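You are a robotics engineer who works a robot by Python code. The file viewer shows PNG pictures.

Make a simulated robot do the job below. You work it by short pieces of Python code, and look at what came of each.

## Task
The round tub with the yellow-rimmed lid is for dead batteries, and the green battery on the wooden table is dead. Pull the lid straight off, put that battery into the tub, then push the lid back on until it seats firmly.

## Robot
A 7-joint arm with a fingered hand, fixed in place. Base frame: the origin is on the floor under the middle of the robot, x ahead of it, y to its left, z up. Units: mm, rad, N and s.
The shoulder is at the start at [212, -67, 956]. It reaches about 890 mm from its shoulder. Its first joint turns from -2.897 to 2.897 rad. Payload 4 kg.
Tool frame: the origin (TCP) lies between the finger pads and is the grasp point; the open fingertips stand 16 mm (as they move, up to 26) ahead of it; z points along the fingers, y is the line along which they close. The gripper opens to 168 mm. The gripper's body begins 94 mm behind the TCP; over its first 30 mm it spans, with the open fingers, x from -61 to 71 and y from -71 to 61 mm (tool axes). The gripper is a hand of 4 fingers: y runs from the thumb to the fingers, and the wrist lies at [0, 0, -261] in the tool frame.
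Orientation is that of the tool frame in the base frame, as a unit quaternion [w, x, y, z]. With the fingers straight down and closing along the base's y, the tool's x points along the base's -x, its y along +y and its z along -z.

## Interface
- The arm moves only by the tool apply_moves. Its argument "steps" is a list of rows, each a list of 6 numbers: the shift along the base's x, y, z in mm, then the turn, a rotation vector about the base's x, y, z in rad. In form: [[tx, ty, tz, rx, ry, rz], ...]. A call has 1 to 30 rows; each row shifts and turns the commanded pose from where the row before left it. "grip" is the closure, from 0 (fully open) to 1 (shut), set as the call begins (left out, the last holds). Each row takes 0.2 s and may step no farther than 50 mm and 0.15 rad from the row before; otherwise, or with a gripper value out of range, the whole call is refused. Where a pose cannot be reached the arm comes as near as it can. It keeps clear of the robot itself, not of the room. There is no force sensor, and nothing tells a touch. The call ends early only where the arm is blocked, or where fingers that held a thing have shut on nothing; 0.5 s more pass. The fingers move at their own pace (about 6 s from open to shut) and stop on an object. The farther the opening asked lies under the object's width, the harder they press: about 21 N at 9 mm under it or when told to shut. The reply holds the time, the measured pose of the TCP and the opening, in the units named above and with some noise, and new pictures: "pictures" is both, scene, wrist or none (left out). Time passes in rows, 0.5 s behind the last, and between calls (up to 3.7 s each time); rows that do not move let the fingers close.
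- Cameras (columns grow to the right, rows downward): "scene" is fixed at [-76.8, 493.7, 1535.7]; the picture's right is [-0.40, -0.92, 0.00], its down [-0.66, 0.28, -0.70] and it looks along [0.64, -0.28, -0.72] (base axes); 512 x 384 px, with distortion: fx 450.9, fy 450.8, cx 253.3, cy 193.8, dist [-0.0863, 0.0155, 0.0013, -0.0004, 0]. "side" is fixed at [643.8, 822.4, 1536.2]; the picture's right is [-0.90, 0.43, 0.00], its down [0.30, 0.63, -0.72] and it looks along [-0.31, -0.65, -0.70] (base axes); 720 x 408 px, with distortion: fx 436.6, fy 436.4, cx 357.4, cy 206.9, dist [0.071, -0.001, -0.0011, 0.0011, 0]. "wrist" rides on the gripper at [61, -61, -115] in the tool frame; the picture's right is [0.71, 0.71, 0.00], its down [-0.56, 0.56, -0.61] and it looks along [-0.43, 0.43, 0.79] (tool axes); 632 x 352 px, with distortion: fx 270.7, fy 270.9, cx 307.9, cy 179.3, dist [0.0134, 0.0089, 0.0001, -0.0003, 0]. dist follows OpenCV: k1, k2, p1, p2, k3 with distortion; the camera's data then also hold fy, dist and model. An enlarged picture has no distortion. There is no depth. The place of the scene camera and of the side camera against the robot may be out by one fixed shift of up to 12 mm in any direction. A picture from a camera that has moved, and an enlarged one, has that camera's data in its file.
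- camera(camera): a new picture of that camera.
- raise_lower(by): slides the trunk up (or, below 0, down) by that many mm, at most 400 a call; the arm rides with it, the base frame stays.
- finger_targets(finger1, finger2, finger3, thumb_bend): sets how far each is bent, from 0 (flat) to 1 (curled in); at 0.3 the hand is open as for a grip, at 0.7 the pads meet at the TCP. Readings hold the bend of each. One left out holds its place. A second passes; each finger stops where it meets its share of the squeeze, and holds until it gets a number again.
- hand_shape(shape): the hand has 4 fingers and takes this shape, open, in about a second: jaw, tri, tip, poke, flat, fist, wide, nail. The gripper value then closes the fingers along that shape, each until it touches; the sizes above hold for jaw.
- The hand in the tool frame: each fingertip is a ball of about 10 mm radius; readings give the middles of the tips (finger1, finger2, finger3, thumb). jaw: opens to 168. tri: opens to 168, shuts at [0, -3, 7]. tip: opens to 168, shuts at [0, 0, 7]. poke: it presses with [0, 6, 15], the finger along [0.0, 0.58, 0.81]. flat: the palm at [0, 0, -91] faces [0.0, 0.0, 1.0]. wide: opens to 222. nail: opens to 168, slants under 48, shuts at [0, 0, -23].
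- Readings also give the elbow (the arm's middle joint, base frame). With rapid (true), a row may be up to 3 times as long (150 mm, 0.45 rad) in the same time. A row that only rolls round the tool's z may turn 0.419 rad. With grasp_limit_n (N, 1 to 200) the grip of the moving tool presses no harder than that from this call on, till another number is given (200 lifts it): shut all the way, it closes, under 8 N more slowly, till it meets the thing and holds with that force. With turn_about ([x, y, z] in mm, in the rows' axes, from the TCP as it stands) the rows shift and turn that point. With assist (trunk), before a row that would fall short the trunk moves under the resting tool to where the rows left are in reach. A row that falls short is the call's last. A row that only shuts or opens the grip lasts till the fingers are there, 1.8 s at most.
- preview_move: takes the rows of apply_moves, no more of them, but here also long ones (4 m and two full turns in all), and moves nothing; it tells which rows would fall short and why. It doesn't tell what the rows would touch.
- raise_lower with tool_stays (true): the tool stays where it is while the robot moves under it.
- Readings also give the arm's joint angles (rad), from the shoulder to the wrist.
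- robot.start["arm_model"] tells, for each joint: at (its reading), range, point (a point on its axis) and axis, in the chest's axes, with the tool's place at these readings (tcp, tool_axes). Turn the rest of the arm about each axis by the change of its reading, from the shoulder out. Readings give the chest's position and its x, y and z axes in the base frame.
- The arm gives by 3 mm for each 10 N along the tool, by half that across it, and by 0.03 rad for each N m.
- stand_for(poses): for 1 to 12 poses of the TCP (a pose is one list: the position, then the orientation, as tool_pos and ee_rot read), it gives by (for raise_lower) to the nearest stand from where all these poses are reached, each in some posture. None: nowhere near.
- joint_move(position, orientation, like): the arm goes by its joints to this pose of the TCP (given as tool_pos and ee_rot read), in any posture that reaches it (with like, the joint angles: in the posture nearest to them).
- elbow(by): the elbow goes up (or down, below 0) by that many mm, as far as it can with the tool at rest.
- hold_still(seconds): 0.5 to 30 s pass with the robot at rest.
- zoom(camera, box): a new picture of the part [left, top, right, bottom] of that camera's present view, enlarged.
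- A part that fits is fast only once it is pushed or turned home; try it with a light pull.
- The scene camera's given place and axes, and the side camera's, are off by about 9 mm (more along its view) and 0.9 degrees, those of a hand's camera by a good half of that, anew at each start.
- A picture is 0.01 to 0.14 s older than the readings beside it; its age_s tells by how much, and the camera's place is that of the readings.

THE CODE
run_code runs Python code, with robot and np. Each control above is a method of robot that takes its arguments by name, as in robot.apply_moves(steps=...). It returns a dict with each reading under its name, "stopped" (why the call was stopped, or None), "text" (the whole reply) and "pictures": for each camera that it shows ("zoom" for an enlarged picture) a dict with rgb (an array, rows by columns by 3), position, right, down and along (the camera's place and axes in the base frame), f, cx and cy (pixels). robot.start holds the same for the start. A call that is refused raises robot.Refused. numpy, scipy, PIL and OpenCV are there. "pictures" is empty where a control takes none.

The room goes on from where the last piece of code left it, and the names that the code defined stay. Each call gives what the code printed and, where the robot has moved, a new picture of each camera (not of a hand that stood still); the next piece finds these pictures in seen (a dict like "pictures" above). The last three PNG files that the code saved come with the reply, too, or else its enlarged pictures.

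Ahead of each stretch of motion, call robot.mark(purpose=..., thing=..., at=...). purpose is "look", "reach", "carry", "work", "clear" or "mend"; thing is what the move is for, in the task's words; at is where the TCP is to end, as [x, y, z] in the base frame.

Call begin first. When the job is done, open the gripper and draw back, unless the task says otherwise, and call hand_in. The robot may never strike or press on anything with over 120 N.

Request:
begin()

```text
The code runs in /workdir/runs/start0.
time_s: 0.0
tool_pos: [456.3, -18.4, 1152.5]
ee_rot: [-0.001, -0.001, 1.0, -0.001]
finger_gap: 168.0
shape: jaw
bend: [0.3, 0.3, 0.3, 0.3]
fingertips: [[92.5, 0.1, 6.8], [-0.5, 92.5, 6.3], [-92.6, -0.2, 6.8], [-0.4, -93.0, 7.1]]
joint angles: [0.417, -0.613, -0.195, 1.489, 0.0, 1.848, -1.375]
elbow: [196.2, -69.5, 1301.9]
trunk travel left (down, up): [-520.0, 70.0]
chest position: [0.6, 0.0, 1035.7]
chest axes: [[1.0, 0.0004, 0.0], [-0.0004, 1.0, 0.0], [0.0, 0.0, 1.0]]
at 0 s; pictures: scene, wrist, side
```

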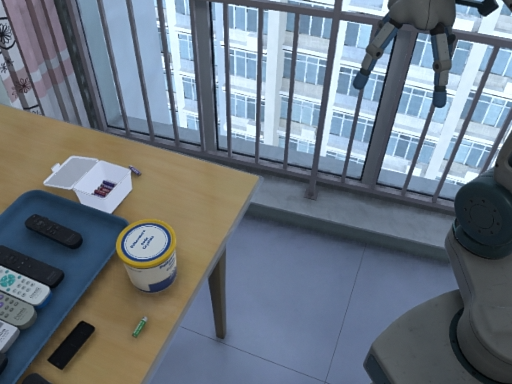

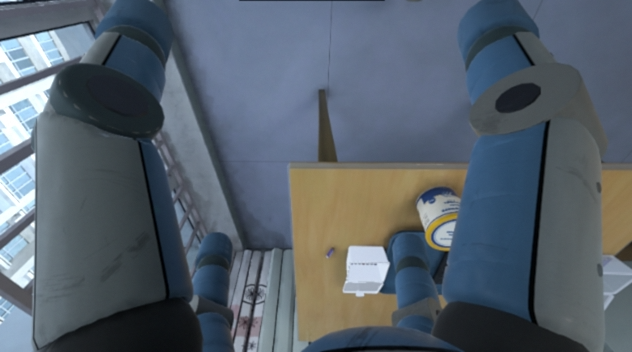

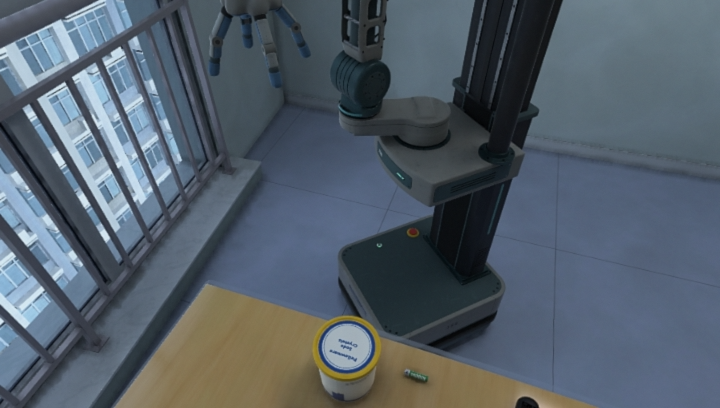

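```python
print(robot.start.keys())
for k,v in robot.start.items():
    if k!='pictures': print(k, v)
for k,v in robot.start['pictures'].items():
    print(k,{a:(b if a!='rgb' else b.shape) for a,b in v.items()})
z1=robot.zoom(camera='scene',box=[100,205,200,305])
z2=robot.zoom(camera='side',box=[295,300,440,408])
z3=robot.zoom(camera='scene',box=[0,130,270,384])
for z in (z1,z2,z3):
    print({a:(b if a!='rgb' else b.shape) for a,b in z['pictures']['zoom'].items()})
```

```text
dict_keys(['stopped', 'text', 'time_s', 'tool_pos', 'ee_rot', 'finger_gap', 'shape', 'bend', 'fingertips', 'joint angles', 'elbow', 'trunk travel left (down, up)', 'chest position', 'chest axes', 'pictures', 'arm_model'])
stopped None
text time_s: 0.0
tool_pos: [456.3, -18.4, 1152.5]
ee_rot: [-0.001, -0.001, 1.0, -0.001]
finger_gap: 168.0
shape: jaw
bend: [0.3, 0.3, 0.3, 0.3]
fingertips: [[92.5, 0.1, 6.8], [-0.5, 92.5, 6.3], [-92.6, -0.2, 6.8], [-0.4, -93.0, 7.1]]
joint angles: [0.417, -0.613, -0.195, 1.489, 0.0, 1.848, -1.375]
elbow: [196.2, -69.5, 1301.9]
trunk travel left (down, up): [-520.0, 70.0]
chest position: [0.6, 0.0, 1035.7]
chest axes: [[1.0, 0.0004, 0.0], [-0.0004, 1.0, 0.0], [0.0, 0.0, 1.0]]
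time_s 0.0
tool_pos [456.3, -18.4, 1152.5]
ee_rot [-0.001, -0.001, 1.0, -0.001]
finger_gap 168.0
shape jaw
bend [0.3, 0.3, 0.3, 0.3]
fingertips [[92.5, 0.1, 6.8], [-0.5, 92.5, 6.3], [-92.6, -0.2, 6.8], [-0.4, -93.0, 7.1]]
joint angles [0.417, -0.613, -0.195, 1.489, 0.0, 1.848, -1.375]
elbow [196.2, -69.5, 1301.9]
trunk travel left (down, up) [-520.0, 70.0]
chest position [0.6, 0.0, 1035.7]
chest axes [[1.0, 0.0004, 0.0], [-0.0004, 1.0, 0.0], [0.0, 0.0, 1.0]]
arm_model {'at': [0.41696, -0.61331, -0.19635, 1.48911, -0.00017, 1.84883, -1.3748], 'range': [[-2.86234, 2.86234], [-2.35619, 2.35619], [-1.46608, 2.05949], [0.03491, 2.56563], [-1.46608, 1.46608], [-2.00713, 2.00713], [-3.00197, 3.00197]], 'point': [[60.0, 0.0, -159.7], [211.8, -67.3, -79.7], [211.8, -67.3, 0.1], [196.2, -70.4, 264.3], [386.0, -32.6, 356.9], [456.6, -18.6, 377.5], [456.6, -18.6, 307.5]], 'axis': [[0.0, 0.0, -1.0], [0.0, 0.0, -1.0], [-0.195, 0.9808, 0.0], [-0.195, 0.9808, 0.0], [0.2692, 0.0535, -0.9616], [-0.1951, 0.9808, 0.0], [0.0001, 0.0, -1.0]], 'slides': [False, False, False, False, False, False, False], 'tcp': [456.6, -18.6, 116.7], 'tool_axes': [[-1.0, -0.0004, -0.0001], [-0.0004, 1.0, 0.0], [0.0001, 0.0, -1.0]]}
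scene {'position': array([ -76.8,  493.7, 1535.7]), 'right': array([-0.3975, -0.9176,  0.    ]), 'down': array([-0.6574,  0.2848, -0.6976]), 'along': array([ 0.6401, -0.2773, -0.7165]), 'f': 450.9, 'cx': 253.3, 'cy': 193.8, 'fy': 450.8, 'dist': array([-0.0863,  0.0155,  0.0013, -0.0004,  0.    ]), 'model': 'radial', 'age_s': 0.087, 'rgb': (384, 512, 3)}
wrist {'position': array([ 394.9,  -79.1, 1268. ]), 'right': array([-0.707 ,  0.7073, -0.    ]), 'down': array([0.5582, 0.5579, 0.6142]), 'along': array([ 0.4343,  0.4342, -0.7892]), 'f': 270.7, 'cx': 307.9, 'cy': 179.3, 'fy': 270.9, 'dist': array([ 0.0134,  0.0089,  0.0001, -0.0003,  0.    ]), 'model': 'radial', 'age_s': 0.089, 'rgb': (352, 632, 3)}
side {'position': array([ 643.8,  822.4, 1536.2]), 'right': array([-0.9046,  0.4263,  0.    ]), 'down': array([ 0.297 ,  0.6303, -0.7173]), 'along': array([-0.3058, -0.6488, -0.6968]), 'f': 436.6, 'cx': 357.4, 'cy': 206.9, 'fy': 436.4, 'dist': array([ 0.071 , -0.001 , -0.0011,  0.0011,  0.    ]), 'model': 'radial', 'age_s': 0.106, 'rgb': (408, 720, 3)}
{'position': array([ -76.8,  493.7, 1535.7]), 'right': array([-0.3975, -0.9176,  0.    ]), 'down': array([-0.6574,  0.2848, -0.6976]), 'along': array([ 0.6401, -0.2773, -0.7165]), 'f': 1706.5, 'cx': 651.0, 'cy': -42.6, 'age_s': 0.087, 'rgb': (384, 512, 3)}
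{'position': array([ 643.8,  822.4, 1536.2]), 'right': array([-0.9046,  0.4263,  0.    ]), 'down': array([ 0.297 ,  0.6303, -0.7173]), 'along': array([-0.3058, -0.6488, -0.6968]), 'f': 1696.0, 'cx': 321.2, 'cy': -360.1, 'age_s': 0.106, 'rgb': (411, 720, 3)}
{'position': array([ -76.8,  493.7, 1535.7]), 'right': array([-0.3975, -0.9176,  0.    ]), 'down': array([-0.6574,  0.2848, -0.6976]), 'along': array([ 0.6401, -0.2773, -0.7165]), 'f': 656.3, 'cx': 396.1, 'cy': 95.8, 'age_s': 0.087, 'rgb': (384, 512, 3)}
at 0 s; pictures: 002_zoom.png, 003_zoom.png, 004_zoom.png
```

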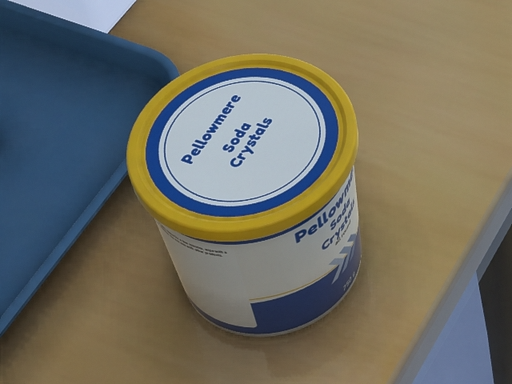

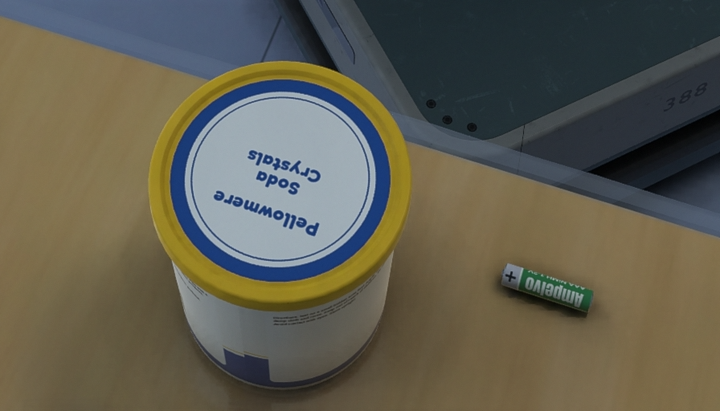

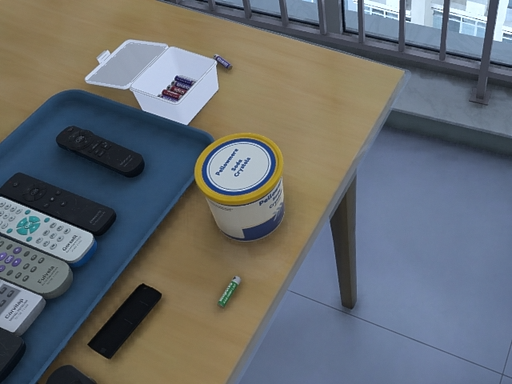

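```python
import cv2
from PIL import Image, ImageDraw
from scipy.optimize import least_squares
from scipy.spatial.transform import Rotation as Rot
def ray(c,u,v):
    if 'dist' in c:
        K=np.array([[c['f'],0,c['cx']],[0,c.get('fy',c['f']),c['cy']],[0,0,1.]])
        p=cv2.undistortPoints(np.array([[[u,v]]],float),K,np.array(c['dist']))[0,0]
    else:
        p=[(u-c['cx'])/c['f'],(v-c['cy'])/c['f']]
    d=p[0]*c['right']+p[1]*c['down']+c['along']
    return np.array(c['position']),d/np.linalg.norm(d)
def proj(c,P):
    P=np.atleast_2d(P)-c['position']
    x=P@c['right']/(P@c['along']);y=P@c['down']/(P@c['along'])
    if 'dist' in c:
        k1,k2,p1,p2,k3=c['dist'];r2=x*x+y*y
        s=1+k1*r2+k2*r2*r2+k3*r2**3
        x,y=x*s+2*p1*x*y+p2*(r2+2*x*x),y*s+p1*(r2+2*y*y)+2*p2*x*y
    return np.c_[c['cx']+c['f']*x,c['cy']+c.get('fy',c['f'])*y]
def tri(*rays):
    A=np.zeros((3,3));b=np.zeros(3)
    for o,d in rays:
        M=np.eye(3)-np.outer(d,d);A+=M;b+=M@o
    P=np.linalg.solve(A,b)
    return P,[float(np.linalg.norm(np.cross(P-o,d))) for o,d in rays]
def onz(c,u,v,z):
    o,d=ray(c,u,v);return o+d*(z-o[2])/d[2]
c1=z1['pictures']['zoom'];c2=z2['pictures']['zoom'];c3=z3['pictures']['zoom']
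S=robot.start['pictures']
print('lid',tri(ray(c1,242,141),ray(c2,280,179)))
print('batt',tri(ray(c3,229.5,292),ray(c2,547,287)))
print('batt+',tri(ray(c3,238,278),ray(c2,503,274)))
print('batt-',tri(ray(c3,221,306),ray(c2,591,301)))
print('corner',tri(ray(S['scene'],262,177),ray(S['side'],207,283),ray(S['wrist'],288.5,163.5)))
print('corner',tri(ray(S['scene'],262,177),ray(S['side'],207,283)))
za=robot.zoom(camera='scene',box=[110,300,170,350])
zb=robot.zoom(camera='wrist',box=[390,170,490,270])
zc=robot.zoom(camera='scene',box=[340,0,470,120])
```

```text
lid (array([502.88498603, 473.82178524, 842.05771159]), [4.085167083565532, 4.085167083565615])
batt (array([388.7716011 , 531.54624663, 741.88999933]), [3.2237971986499936, 3.223797198649885])
batt+ (array([404.52795574, 516.49428991, 741.16059664]), [3.2528460644422377, 3.2528460644423194])
batt- (array([373.51009872, 546.41104513, 742.35849835]), [3.5311852788608156, 3.5311852788606606])
corner (array([692.39270128, 144.6559267 , 729.11239396]), [8.074942453119602, 5.886633525902541, 5.759041444096301])
corner (array([699.30245317, 134.43674814, 716.92746381]), [3.169122622566121, 3.1691226225661557])
at 0 s; pictures: 005_zoom.png, 006_zoom.png, 007_zoom.png
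```

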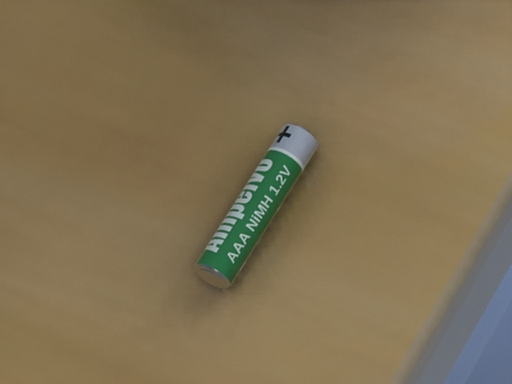

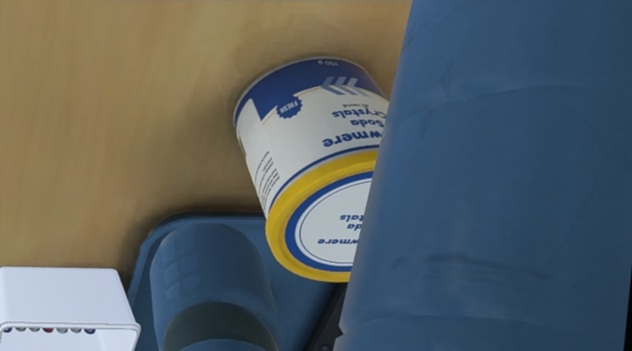

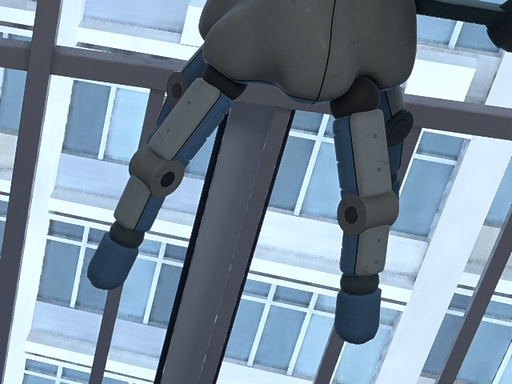

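```python
def Rm(r):
    q=r['ee_rot'];return Rot.from_quat([q[1],q[2],q[3],q[0]]).as_matrix()
def tips(r): return np.array(r['tool_pos'])+np.array(r['fingertips'])@Rm(r).T
def show(c,pts=None,name='o.png',scale=2,curves=()):
    im=Image.fromarray(c['rgb']).resize((c['rgb'].shape[1]*scale,c['rgb'].shape[0]*scale),Image.LANCZOS);d=ImageDraw.Draw(im)
    if pts is not None:
        for i,(u,v) in enumerate(proj(c,pts)):
            u=(u+.5)*scale;v=(v+.5)*scale
            d.line([u-5,v,u+5,v],fill='red');d.line([u,v-5,u,v+5],fill='red');d.text((u+5,v+5),str(i),fill='red')
    for cu in curves:
        d.line([tuple(p) for p in (proj(c,cu)+.5)*scale],fill='red')
    im.save(name)
T0=tips(robot.start);print(T0)
zs=robot.zoom(camera='side',box=[195,10,325,100])
show(zc['pictures']['zoom'],T0,'a.png');show(zs['pictures']['zoom'],T0,'b.png');show(S['wrist'],T0,'c.png')
print(proj(zc['pictures']['zoom'],T0),proj(zs['pictures']['zoom'],T0),proj(S['wrist'],T0))
```

```text
[[ 363.78658344  -18.4984284  1145.88501184]
 [ 456.60222619   74.08801644 1146.01420976]
 [ 548.88644364  -18.42859851 1145.51504215]
 [ 456.87199808 -111.41304296 1145.58504104]]
[[354.79693522 291.82490092]
 [103.93292197 242.1640692 ]
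 [150.64312283 136.66997585]
 [376.14875086 175.39007129]] [[570.53415827 152.77531785]
 [434.04496225 285.18540192]
 [153.68070253 235.38879095]
 [310.01197313 111.8004198 ]] [[470.56580342  32.29536474]
 [400.5311595  243.73672728]
 [213.58822407 243.07923687]
 [140.89309528  32.40786562]]
at 0 s; pictures: a.png, b.png, c.png
```

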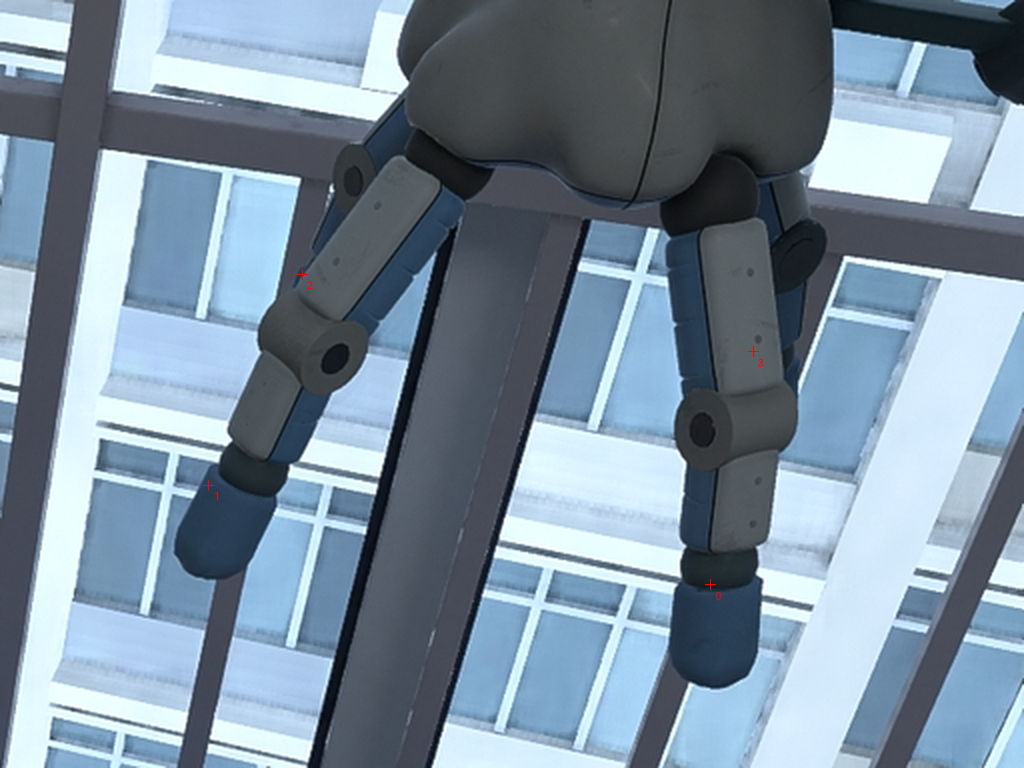

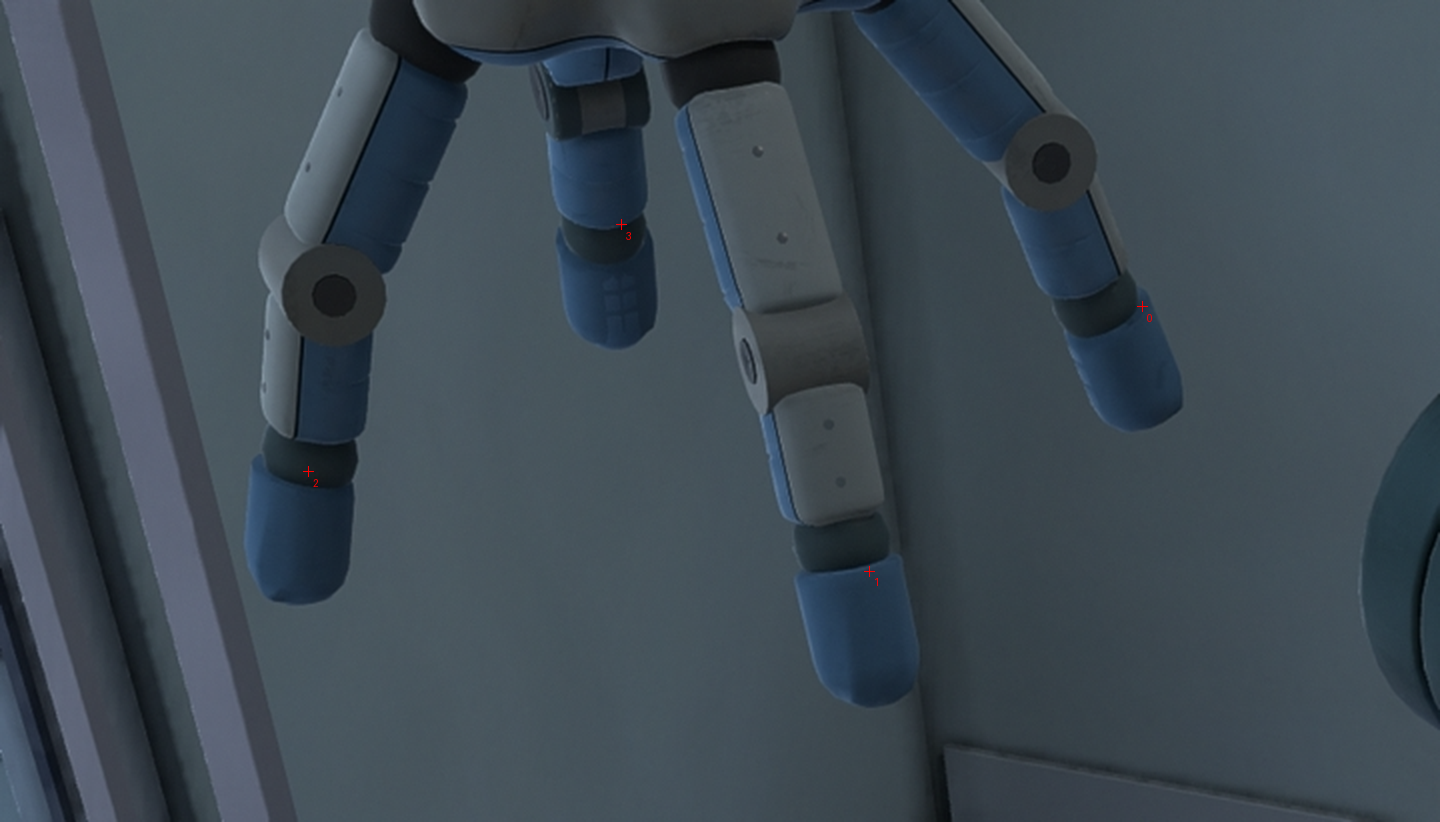

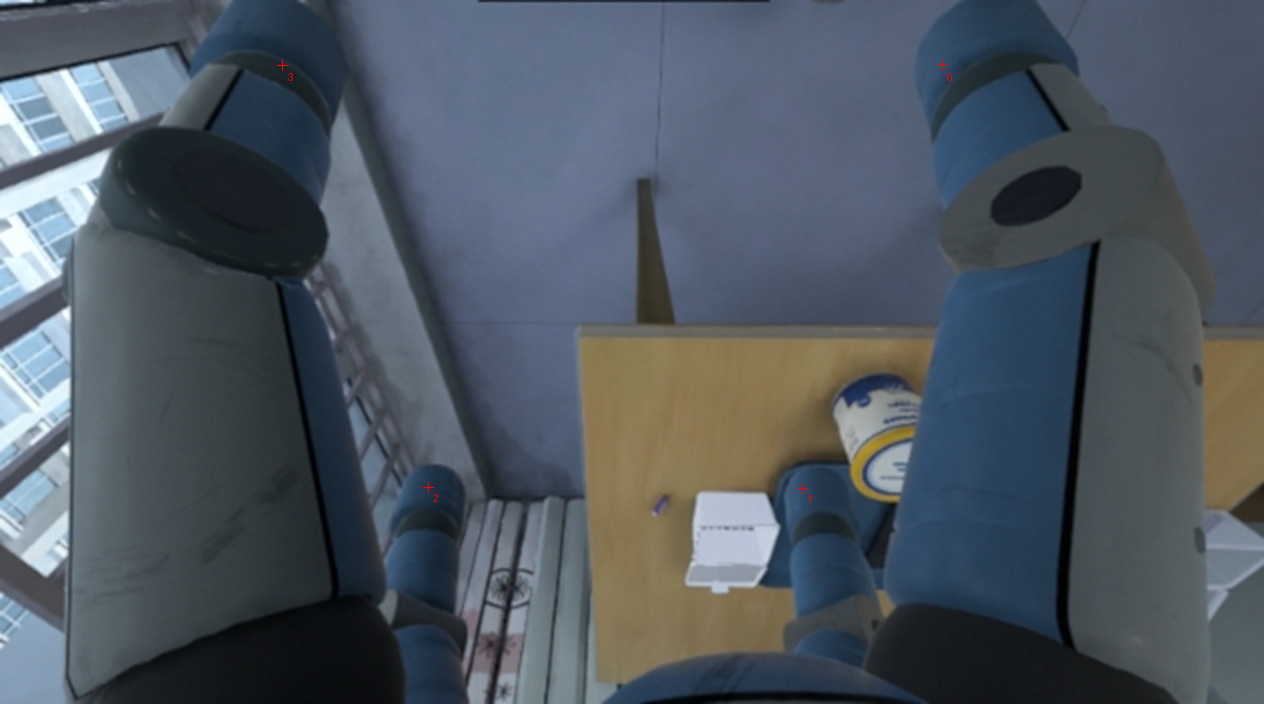

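```python
zt1=robot.zoom(camera='scene',box=[105,215,190,297])['pictures']['zoom']
zt2=robot.zoom(camera='side',box=[290,310,410,405])['pictures']['zoom']
zt3=robot.zoom(camera='wrist',box=[280,150,470,300])['pictures']['zoom']
show(zt1,None,'a.png');show(zt2,None,'b.png');show(zt3,None,'c.png')
```

```text
at 0 s; pictures: a.png, b.png, c.png
```

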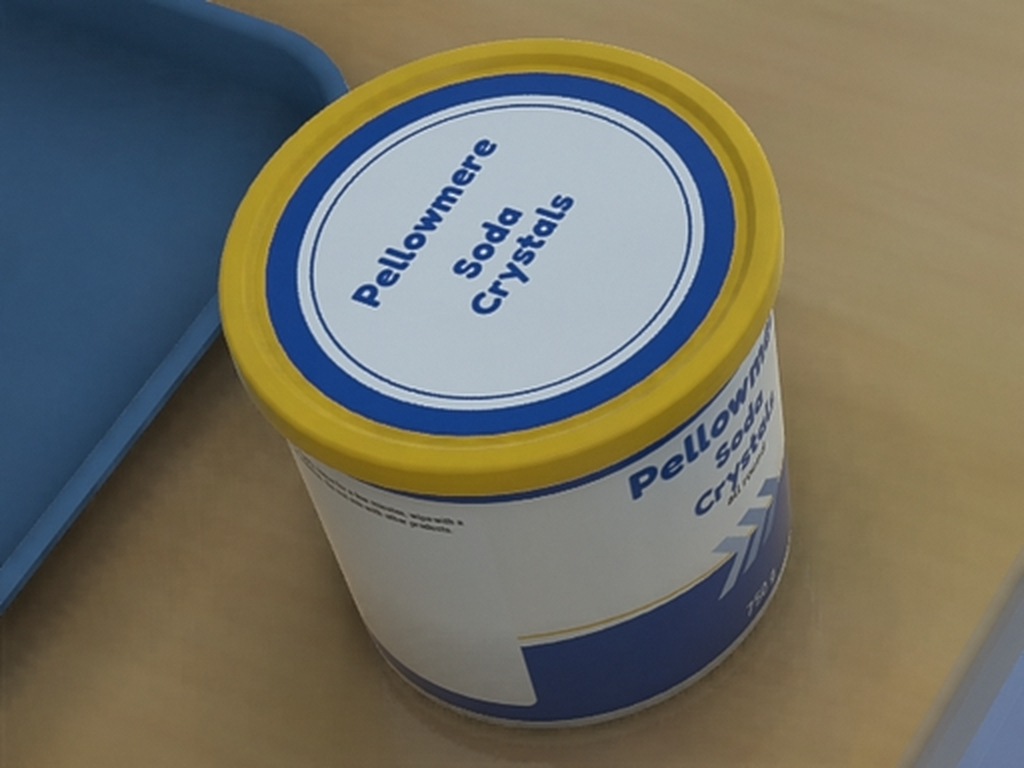

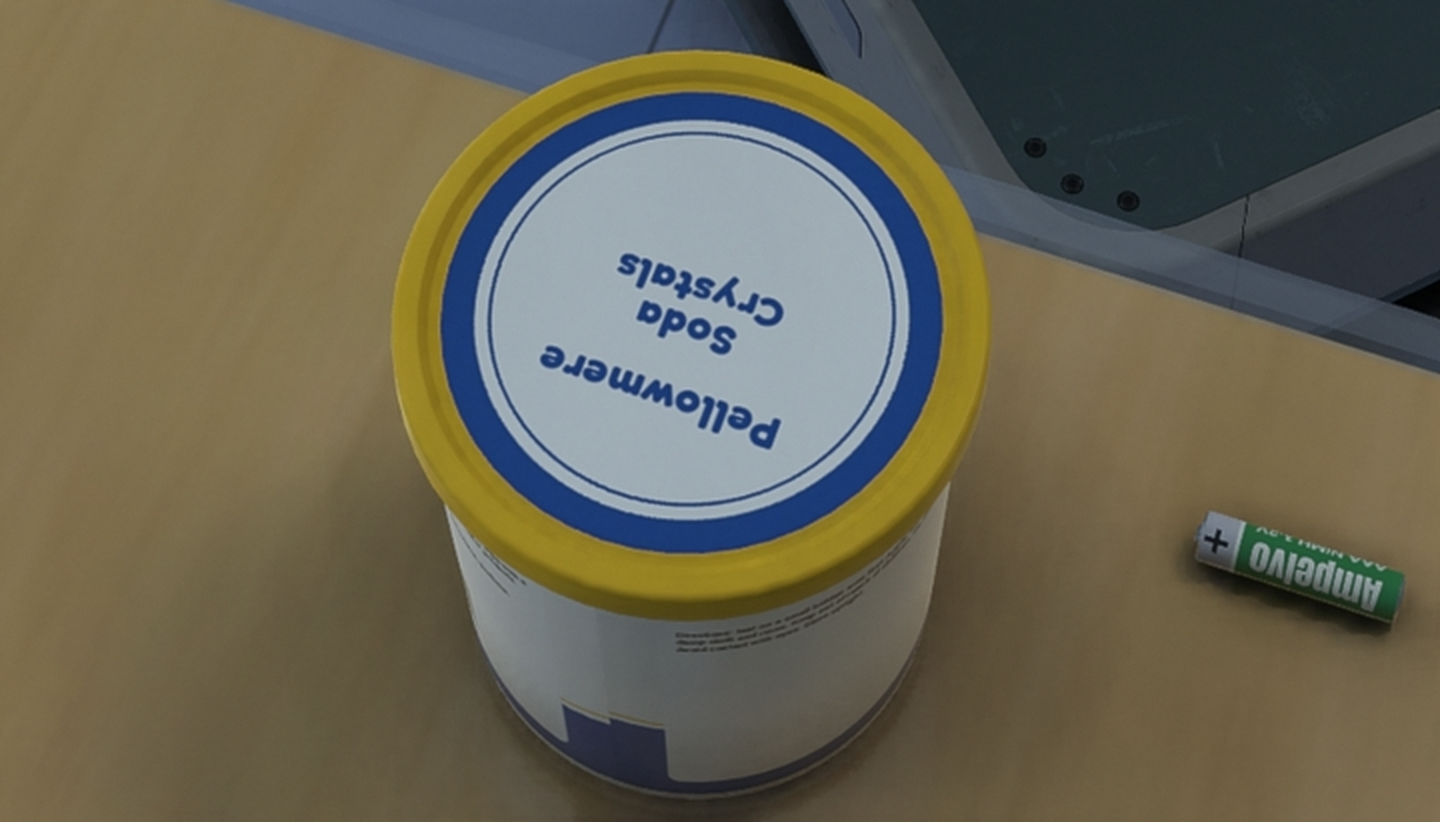

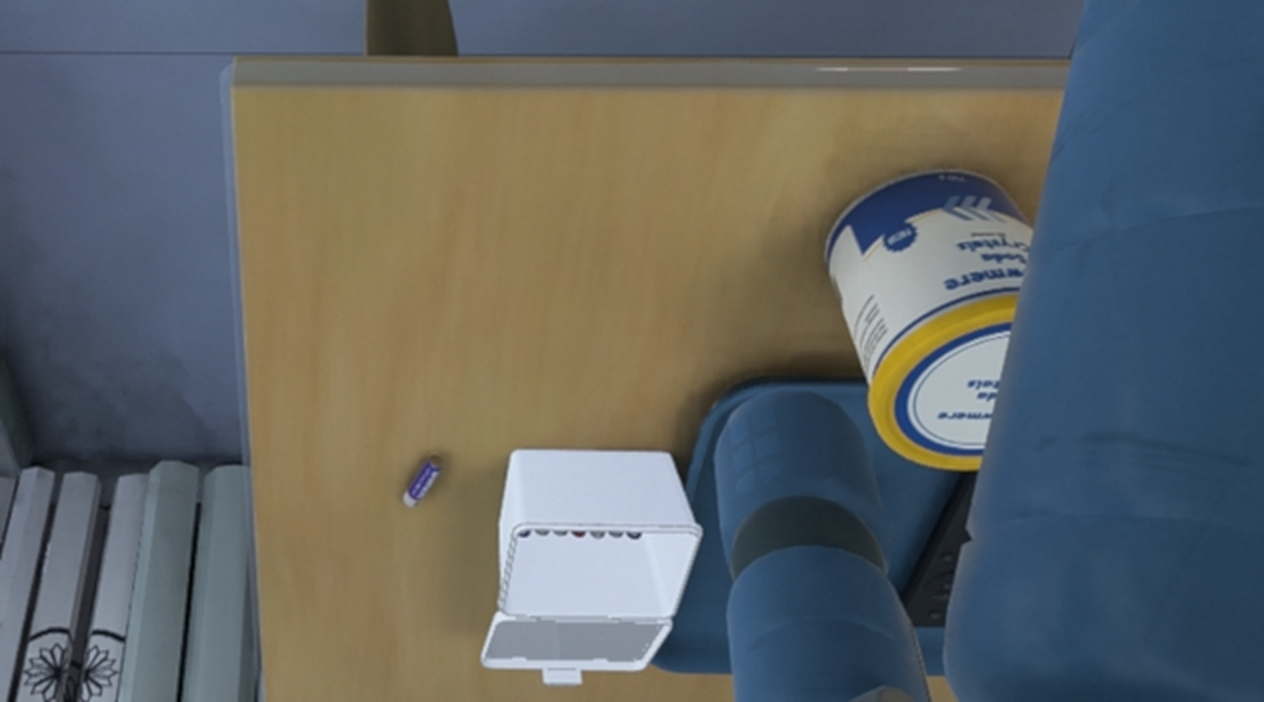

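```python
def corr(c,p):
    B=np.c_[c['right'],c['down'],c['along']]
    U,_,Vt=np.linalg.svd(B);B=U@Vt
    B2=B@Rot.from_rotvec(p[3:]).as_matrix()
    d=dict(c);d['position']=c['position']+B@p[:3];d['right'],d['down'],d['along']=B2.T
    return d
def h(u,v,s=2): return (u/s-.5,v/s-.5)
def ring(c,seed=None):
    # outer edge of blue ring against yellow
    im=c['rgb'].astype(float);s=im[...,2]-im[...,0]
    hsv=cv2.cvtColor(c['rgb'],cv2.COLOR_RGB2HSV)
    yel=((hsv[...,0]>18)&(hsv[...,0]<32)&(hsv[...,1]>150)).astype(np.uint8)
    blu=((hsv[...,0]>100)&(hsv[...,0]<120)&(hsv[...,1]>150)).astype(np.uint8)
    k=np.ones((5,5),np.uint8)
    near=(cv2.dilate(yel,k)>0)&(cv2.dilate(blu,k)>0)
    s=cv2.GaussianBlur(s,(0,0),0.7)
    th=(np.median(s[(yel>0)])+np.median(s[(blu>0)&(cv2.dilate(yel,np.ones((15,15),np.uint8))>0)]))/2
    s=s-th;P=[]
    ys,xs=np.nonzero(near[:-1,:-1])
    for y,x in zip(ys,xs):
        if s[y,x]*s[y,x+1]<0:P.append((x+s[y,x]/(s[y,x]-s[y,x+1]),y))
        if s[y,x]*s[y+1,x]<0:P.append((x,y+s[y,x]/(s[y,x]-s[y+1,x])))
    return np.array(P)
def backz(c,P,z):
    P=np.asarray(P,float)
    if 'dist' in c:
        K=np.array([[c['f'],0,c['cx']],[0,c.get('fy',c['f']),c['cy']],[0,0,1.]])
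        p=cv2.undistortPoints(P[:,None,:],K,np.array(c['dist']))[:,0]
    else: p=(P-[c['cx'],c['cy']])/c['f']
    d=p[:,:1]*c['right']+p[:,1:]*c['down']+c['along']
    return c['position']+d*((z-c['position'][2])/d[:,2:])
def fitc(Q,x0):
    r=least_squares(lambda x:np.linalg.norm(Q[:,:2]-x[:2],axis=1)-x[2],x0,loss='cauchy',f_scale=.3)
    return r.x,np.abs(r.fun)<.6
rings=[]
for n,c in (('scene',zt1),('side',zt2),('wrist',zb['pictures']['zoom'])):
    P=ring(c);Q=backz(c,P,842);x,ok=fitc(Q,[*np.median(Q[:,:2],0),48] if n!='wrist' else [503,474,48]);print(n,x,ok.sum(),len(ok))
    if n!='wrist': rings.append((n,c,P[ok][::8]))
ZC=zc['pictures']['zoom'];ZS=zs['pictures']['zoom'];ZA=za['pictures']['zoom'];ZB=zb['pictures']['zoom']
known=[('scene',ZC,h(715,645),T0[0],1.5),('scene',ZC,h(215,538),T0[1],1.5),
('side',ZS,h(1137,388),T0[0],1.5),('side',ZS,h(866,655),T0[1],1.5),('side',ZS,h(298,555),T0[2],1.5),('side',ZS,h(611,305),T0[3],1.5),
('wrist',S['wrist'],h(815,497),T0[1],1.5),('wrist',S['wrist'],h(434,493),T0[2],1.5)]
ties={'e':[('scene',zt1,h(484,148),.5),('side',zt2,h(551,358),.5),('wrist',ZB,(321,241.5),1)],
'P':[('scene',zt1,h(365,294),.5),('side',zt2,h(765,436),.5)],
's':[('scene',zt1,h(562,203),.5),('side',zt2,h(628,265),.5),('wrist',ZB,(341,217),1)],
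'plus':[('scene',ZA,(283.5,134),.5),('side',zt2,h(1216,541),.5)],
'corner':[('wrist',zt3,h(233,86),2),('scene',c3,(405,70),2),('side',S['side'],(206.5,284),2)],
'pb':[('wrist',zt3,h(422,481),2),('scene',c3,(222.5,61.5),2)]}
CN=['scene','side','wrist']
def perp(c,uv,P):
    o,d=ray(c,*uv);e=(P-o)-d*((P-o)@d);return e
def BA(verbose=True):
    names=list(ties)
    x0=np.r_[np.zeros(18),503,474,845,48,np.concatenate([tri(*[ray(c,*uv) for n,c,uv,s in ties[k]])[0] for k in names])]
    def f(x):
        C={n:x[6*i:6*i+6] for i,n in enumerate(CN)};R=[]
        for n in CN:
            s=(3,.006) if n=='wrist' else (9,.012)
            R+=[C[n][:3]/s[0],C[n][3:]/s[1]]
        for n,c,uv,P,s in known:R.append(perp(corr(c,C[n]),uv,P)/s)
        for n,c,P in rings:
            Q=backz(corr(c,C[n]),P,x[20]);R.append((np.linalg.norm(Q[:,:2]-x[18:20],axis=1)-x[21])/(.1*np.sqrt(len(P))))
        for i,k in enumerate(names):
            for n,c,uv,s in ties[k]:R.append(perp(corr(c,C[n]),uv,x[22+3*i:25+3*i])/s)
        return np.concatenate(R)
    r=least_squares(f,x0,x_scale='jac');x=r.x;sd=np.sqrt(np.diag(np.linalg.inv(r.jac.T@r.jac)))
    C={n:x[6*i:6*i+6] for i,n in enumerate(CN)}
    np.set_printoptions(precision=3,suppress=True)
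    print('cost',r.cost);[print(n,C[n]) for n in CN];print('ring',x[18:22],sd[18:22])
    for i,k in enumerate(names):print(k,x[22+3*i:25+3*i],sd[22+3*i:25+3*i])
    if verbose:
        for n,c,uv,P,s in known:print(n,perp(corr(c,C[n]),uv,P))
    return C,x[18:22],{k:x[22+3*i:25+3*i] for i,k in enumerate(names)}
C,L,TP=BA()
```

```text
scene [506.87284154 469.88278404  48.66477093] 827 922
side [500.99571726 476.50395758  48.65632197] 951 951
wrist [501.56328174 511.09083701  51.40872436] 252 266
cost 5.43661180796232
scene [-3.376 -6.196 -4.376  0.006  0.003 -0.012]
side [ -4.287 -10.24    4.422   0.009   0.005   0.002]
wrist [-2.211 -1.623  1.981  0.    -0.005 -0.004]
ring [498.037 468.782 865.144  47.672] [2.222 2.826 2.85  0.317]
e [525.809 465.964 865.146] [2.277 2.837 2.843]
P [496.334 497.48  865.593] [2.346 2.992 3.017]
s [505.069 454.406 864.862] [2.2   2.772 2.823]
plus [400.204 513.793 767.979] [2.447 3.19  3.863]
corner [689.192 145.563 753.312] [2.743 2.447 3.557]
pb [826.064 436.032 760.23 ] [4.814 3.928 5.062]
scene [0.394 0.156 0.231]
scene [-0.284 -0.543  0.197]
side [ 0.261 -0.165  0.161]
side [ 0.518 -0.008 -0.232]
side [-0.228  0.102 -0.161]
side [-0.292  0.013  0.107]
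wrist [ 0.334 -0.436 -0.4  ]
wrist [-0.267  0.239 -0.217]
at 0 s; pictures: none, as the robot has not moved
```

```python
def circ(x,y,z,r): 
    a=np.linspace(0,2*np.pi,120);return np.c_[x+r*np.cos(a),y+r*np.sin(a),np.full(120,z)]
A=corr(zt1,C['scene']);B=corr(zt2,C['side'])
cs=[circ(L[0],L[1],L[2]+1,56.8),circ(L[0],L[1],L[2]-10,56.8),circ(L[0],L[1],757,52)]
show(A,None,'a.png',curves=cs);show(B,None,'b.png',curves=cs)
C3=corr(c3,C['scene'])
for n,uv in dict(corner=(405,70),edge=(228,380),traycorner=(212,137),tray2=(60,345),box1=(186,124),box2=(219,88),cover1=(144,284),cover2=(161,295),cover3=(108,358)).items():print(n,onz(C3,*uv,757))
print(onz(corr(ZA,C['scene']),301,137,762),onz(corr(ZA,C['scene']),214,276,762))
print(onz(B,*h(1203,537),762),onz(B,*h(1398,598),762))
show(C3,None,'c.png',curves=[circ(610,350,757,57),circ(610,350,757,90)])
```

```text
corner [687.59  146.585 757.   ]
edge [279.047 551.841 757.   ]
traycorner [662.073 489.88  757.   ]
tray2 [399.521 730.387 757.   ]
box1 [705.455 522.514 757.   ]
box2 [766.796 455.922 757.   ]
cover1 [443.444 624.821 757.   ]
cover2 [419.134 606.918 757.   ]
cover3 [360.458 678.496 757.   ]
[401.162 510.18  762.   ] [371.821 539.186 762.   ]
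[400.42  509.333 762.   ] [370.525 538.169 762.   ]
at 0 s; pictures: a.png, b.png, c.png
```

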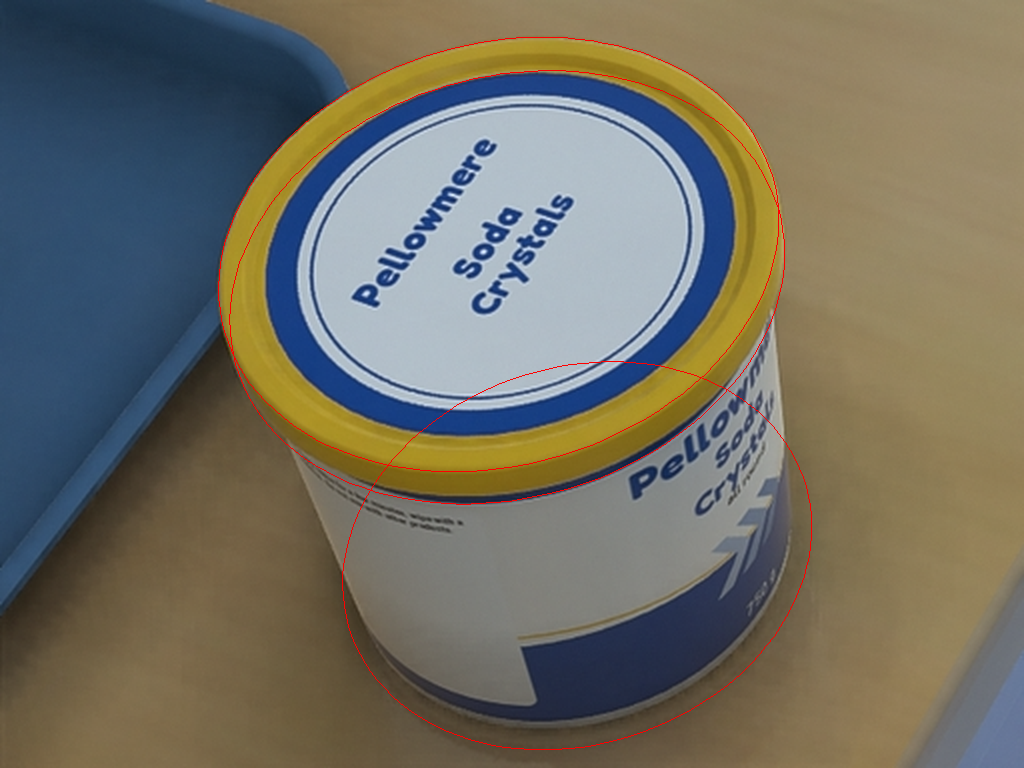

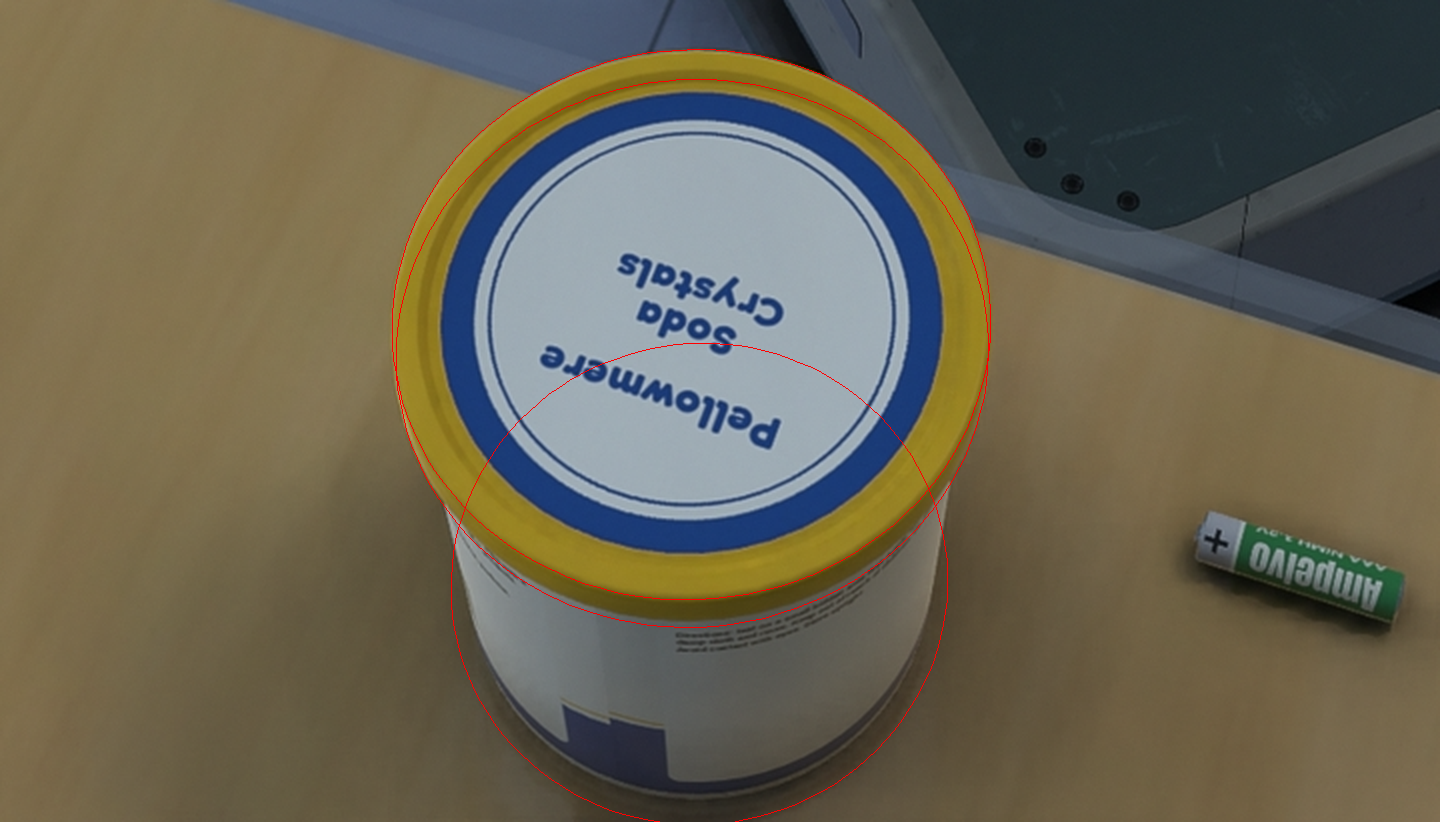

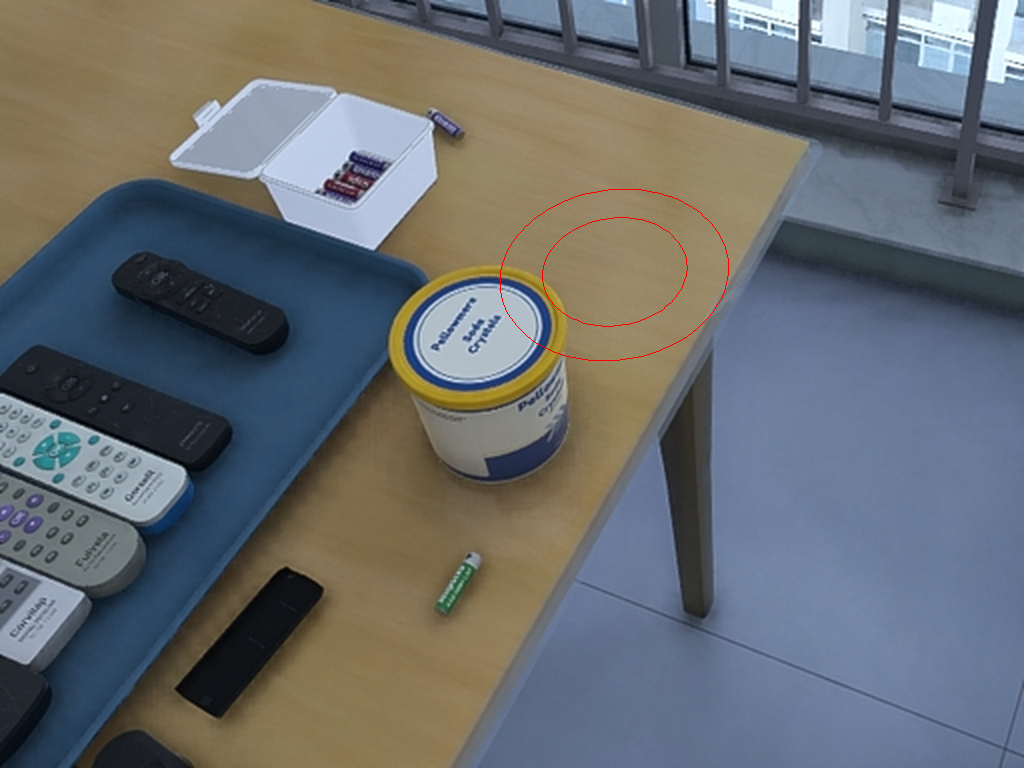

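```python
cmd=np.array([456.5,-18.5,1152.5]);yaw=0.;log=[]
def rows_for(pts,dyaw=0,vmax=42,nmin=2,smooth=True,turn=(0,1)):
    P=np.vstack([cmd]+[np.array(p,float) for p in pts])
    if smooth and len(P)>2:
        for _ in range(3):
            Q=[P[0]]
            for i in range(len(P)-1):
                if i>0:Q.append(.75*P[i]+.25*P[i+1])
                if i<len(P)-2:Q.append(.25*P[i]+.75*P[i+1])
            Q.append(P[-1]);P=np.array(Q)
    s=np.r_[0,np.cumsum(np.linalg.norm(np.diff(P,axis=0),axis=1))]
    for n in range(nmin,31):
        i=np.arange(n)+.5;w=np.minimum(1,np.minimum(i,n-i)/2.5);t=np.r_[0,np.cumsum(w)]/w.sum()
        X=np.c_[tuple(np.interp(t*s[-1],s,P[:,k]) for k in range(3))]
        a=dyaw*np.clip((t-turn[0])/(turn[1]-turn[0]),0,1)
        D=np.diff(X,axis=0);da=np.diff(a)
        if np.linalg.norm(D,axis=1).max()<=vmax and np.abs(da).max()<=.14:break
    return np.c_[D,np.zeros((n,2)),da]
def rep(r):
    log.append(r);print({k:r.get(k) for k in('stopped','time_s','tool_pos','ee_rot','finger_gap','bend','fingertips','joint angles')},'cmd',cmd)
def go(pts,toyaw=None,grip=None,vmax=42,nmin=2,turn=(0,1),wait=0,**kw):
    global cmd,yaw
    dy=0 if toyaw is None else toyaw-yaw
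    R=rows_for(pts,dy,vmax,nmin,turn=turn).tolist()+[[0]*6]*wait
    if grip is not None:kw['grip']=grip
    r=robot.apply_moves(steps=R,**kw);cmd=np.array(pts[-1],float);yaw+=dy;rep(r);return r
pts=[[495,440,1040],[498,469,925]]
print(robot.preview_move(steps=rows_for(pts).tolist())['text'])
robot.mark(purpose='reach',thing='the yellow-rimmed lid',at=[498,469,871])
r=go(pts,grip=0.15)
```

```text
every row is in reach
fingertips at the last pose, as now bent (base frame): [[405.0, 469.0, 918.0], [498.0, 562.0, 918.0], [591.0, 469.0, 918.0], [498.0, 376.0, 918.0]]
{'stopped': None, 'time_s': 4.0, 'tool_pos': [498.1, 469.1, 924.0], 'ee_rot': [-0.001, -0.001, 1.0, -0.001], 'finger_gap': 142.4, 'bend': [0.36, 0.36, 0.36, 0.36], 'fingertips': [[81.5, 0.6, 7.4], [-0.1, 81.3, 6.8], [-81.5, -0.6, 6.1], [-0.5, -79.8, 6.8]], 'joint angles': [-0.438, -0.508, 0.737, 1.033, 0.002, 1.372, -0.627]} cmd [498. 469. 925.]
at 4 s; pictures: scene, wrist, side
```

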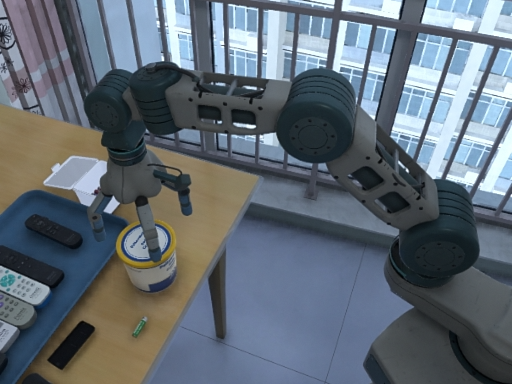

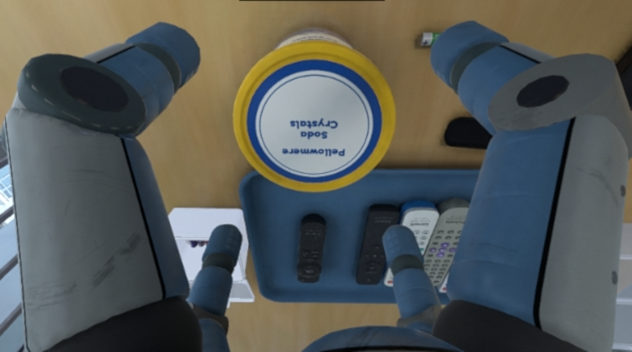

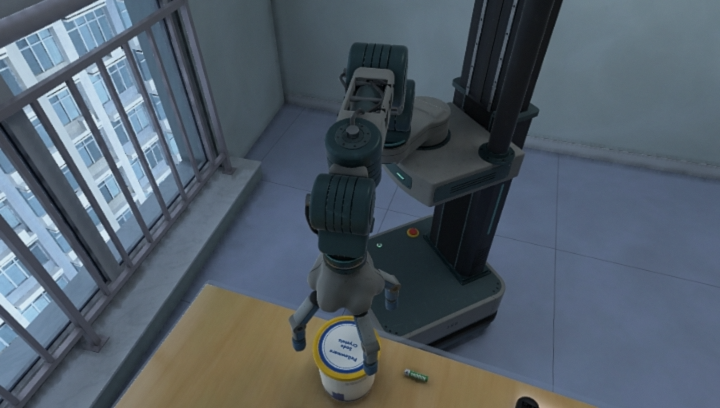

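```python
def Z(cam,box): return robot.zoom(camera=cam,box=box)['pictures']['zoom']
r1=r;T1=tips(r1);W1=seen['wrist']
s1=Z('scene',[80,180,210,280]);d1=Z('side',[280,290,420,390]);w1=Z('wrist',[150,10,480,270])
show(corr(s1,C['scene']),T1,'a.png');show(corr(d1,C['side']),T1,'b.png');show(corr(w1,C['wrist']),T1,'c.png',curves=[circ(*L)])
```

```text
at 4 s; pictures: a.png, b.png, c.png
```

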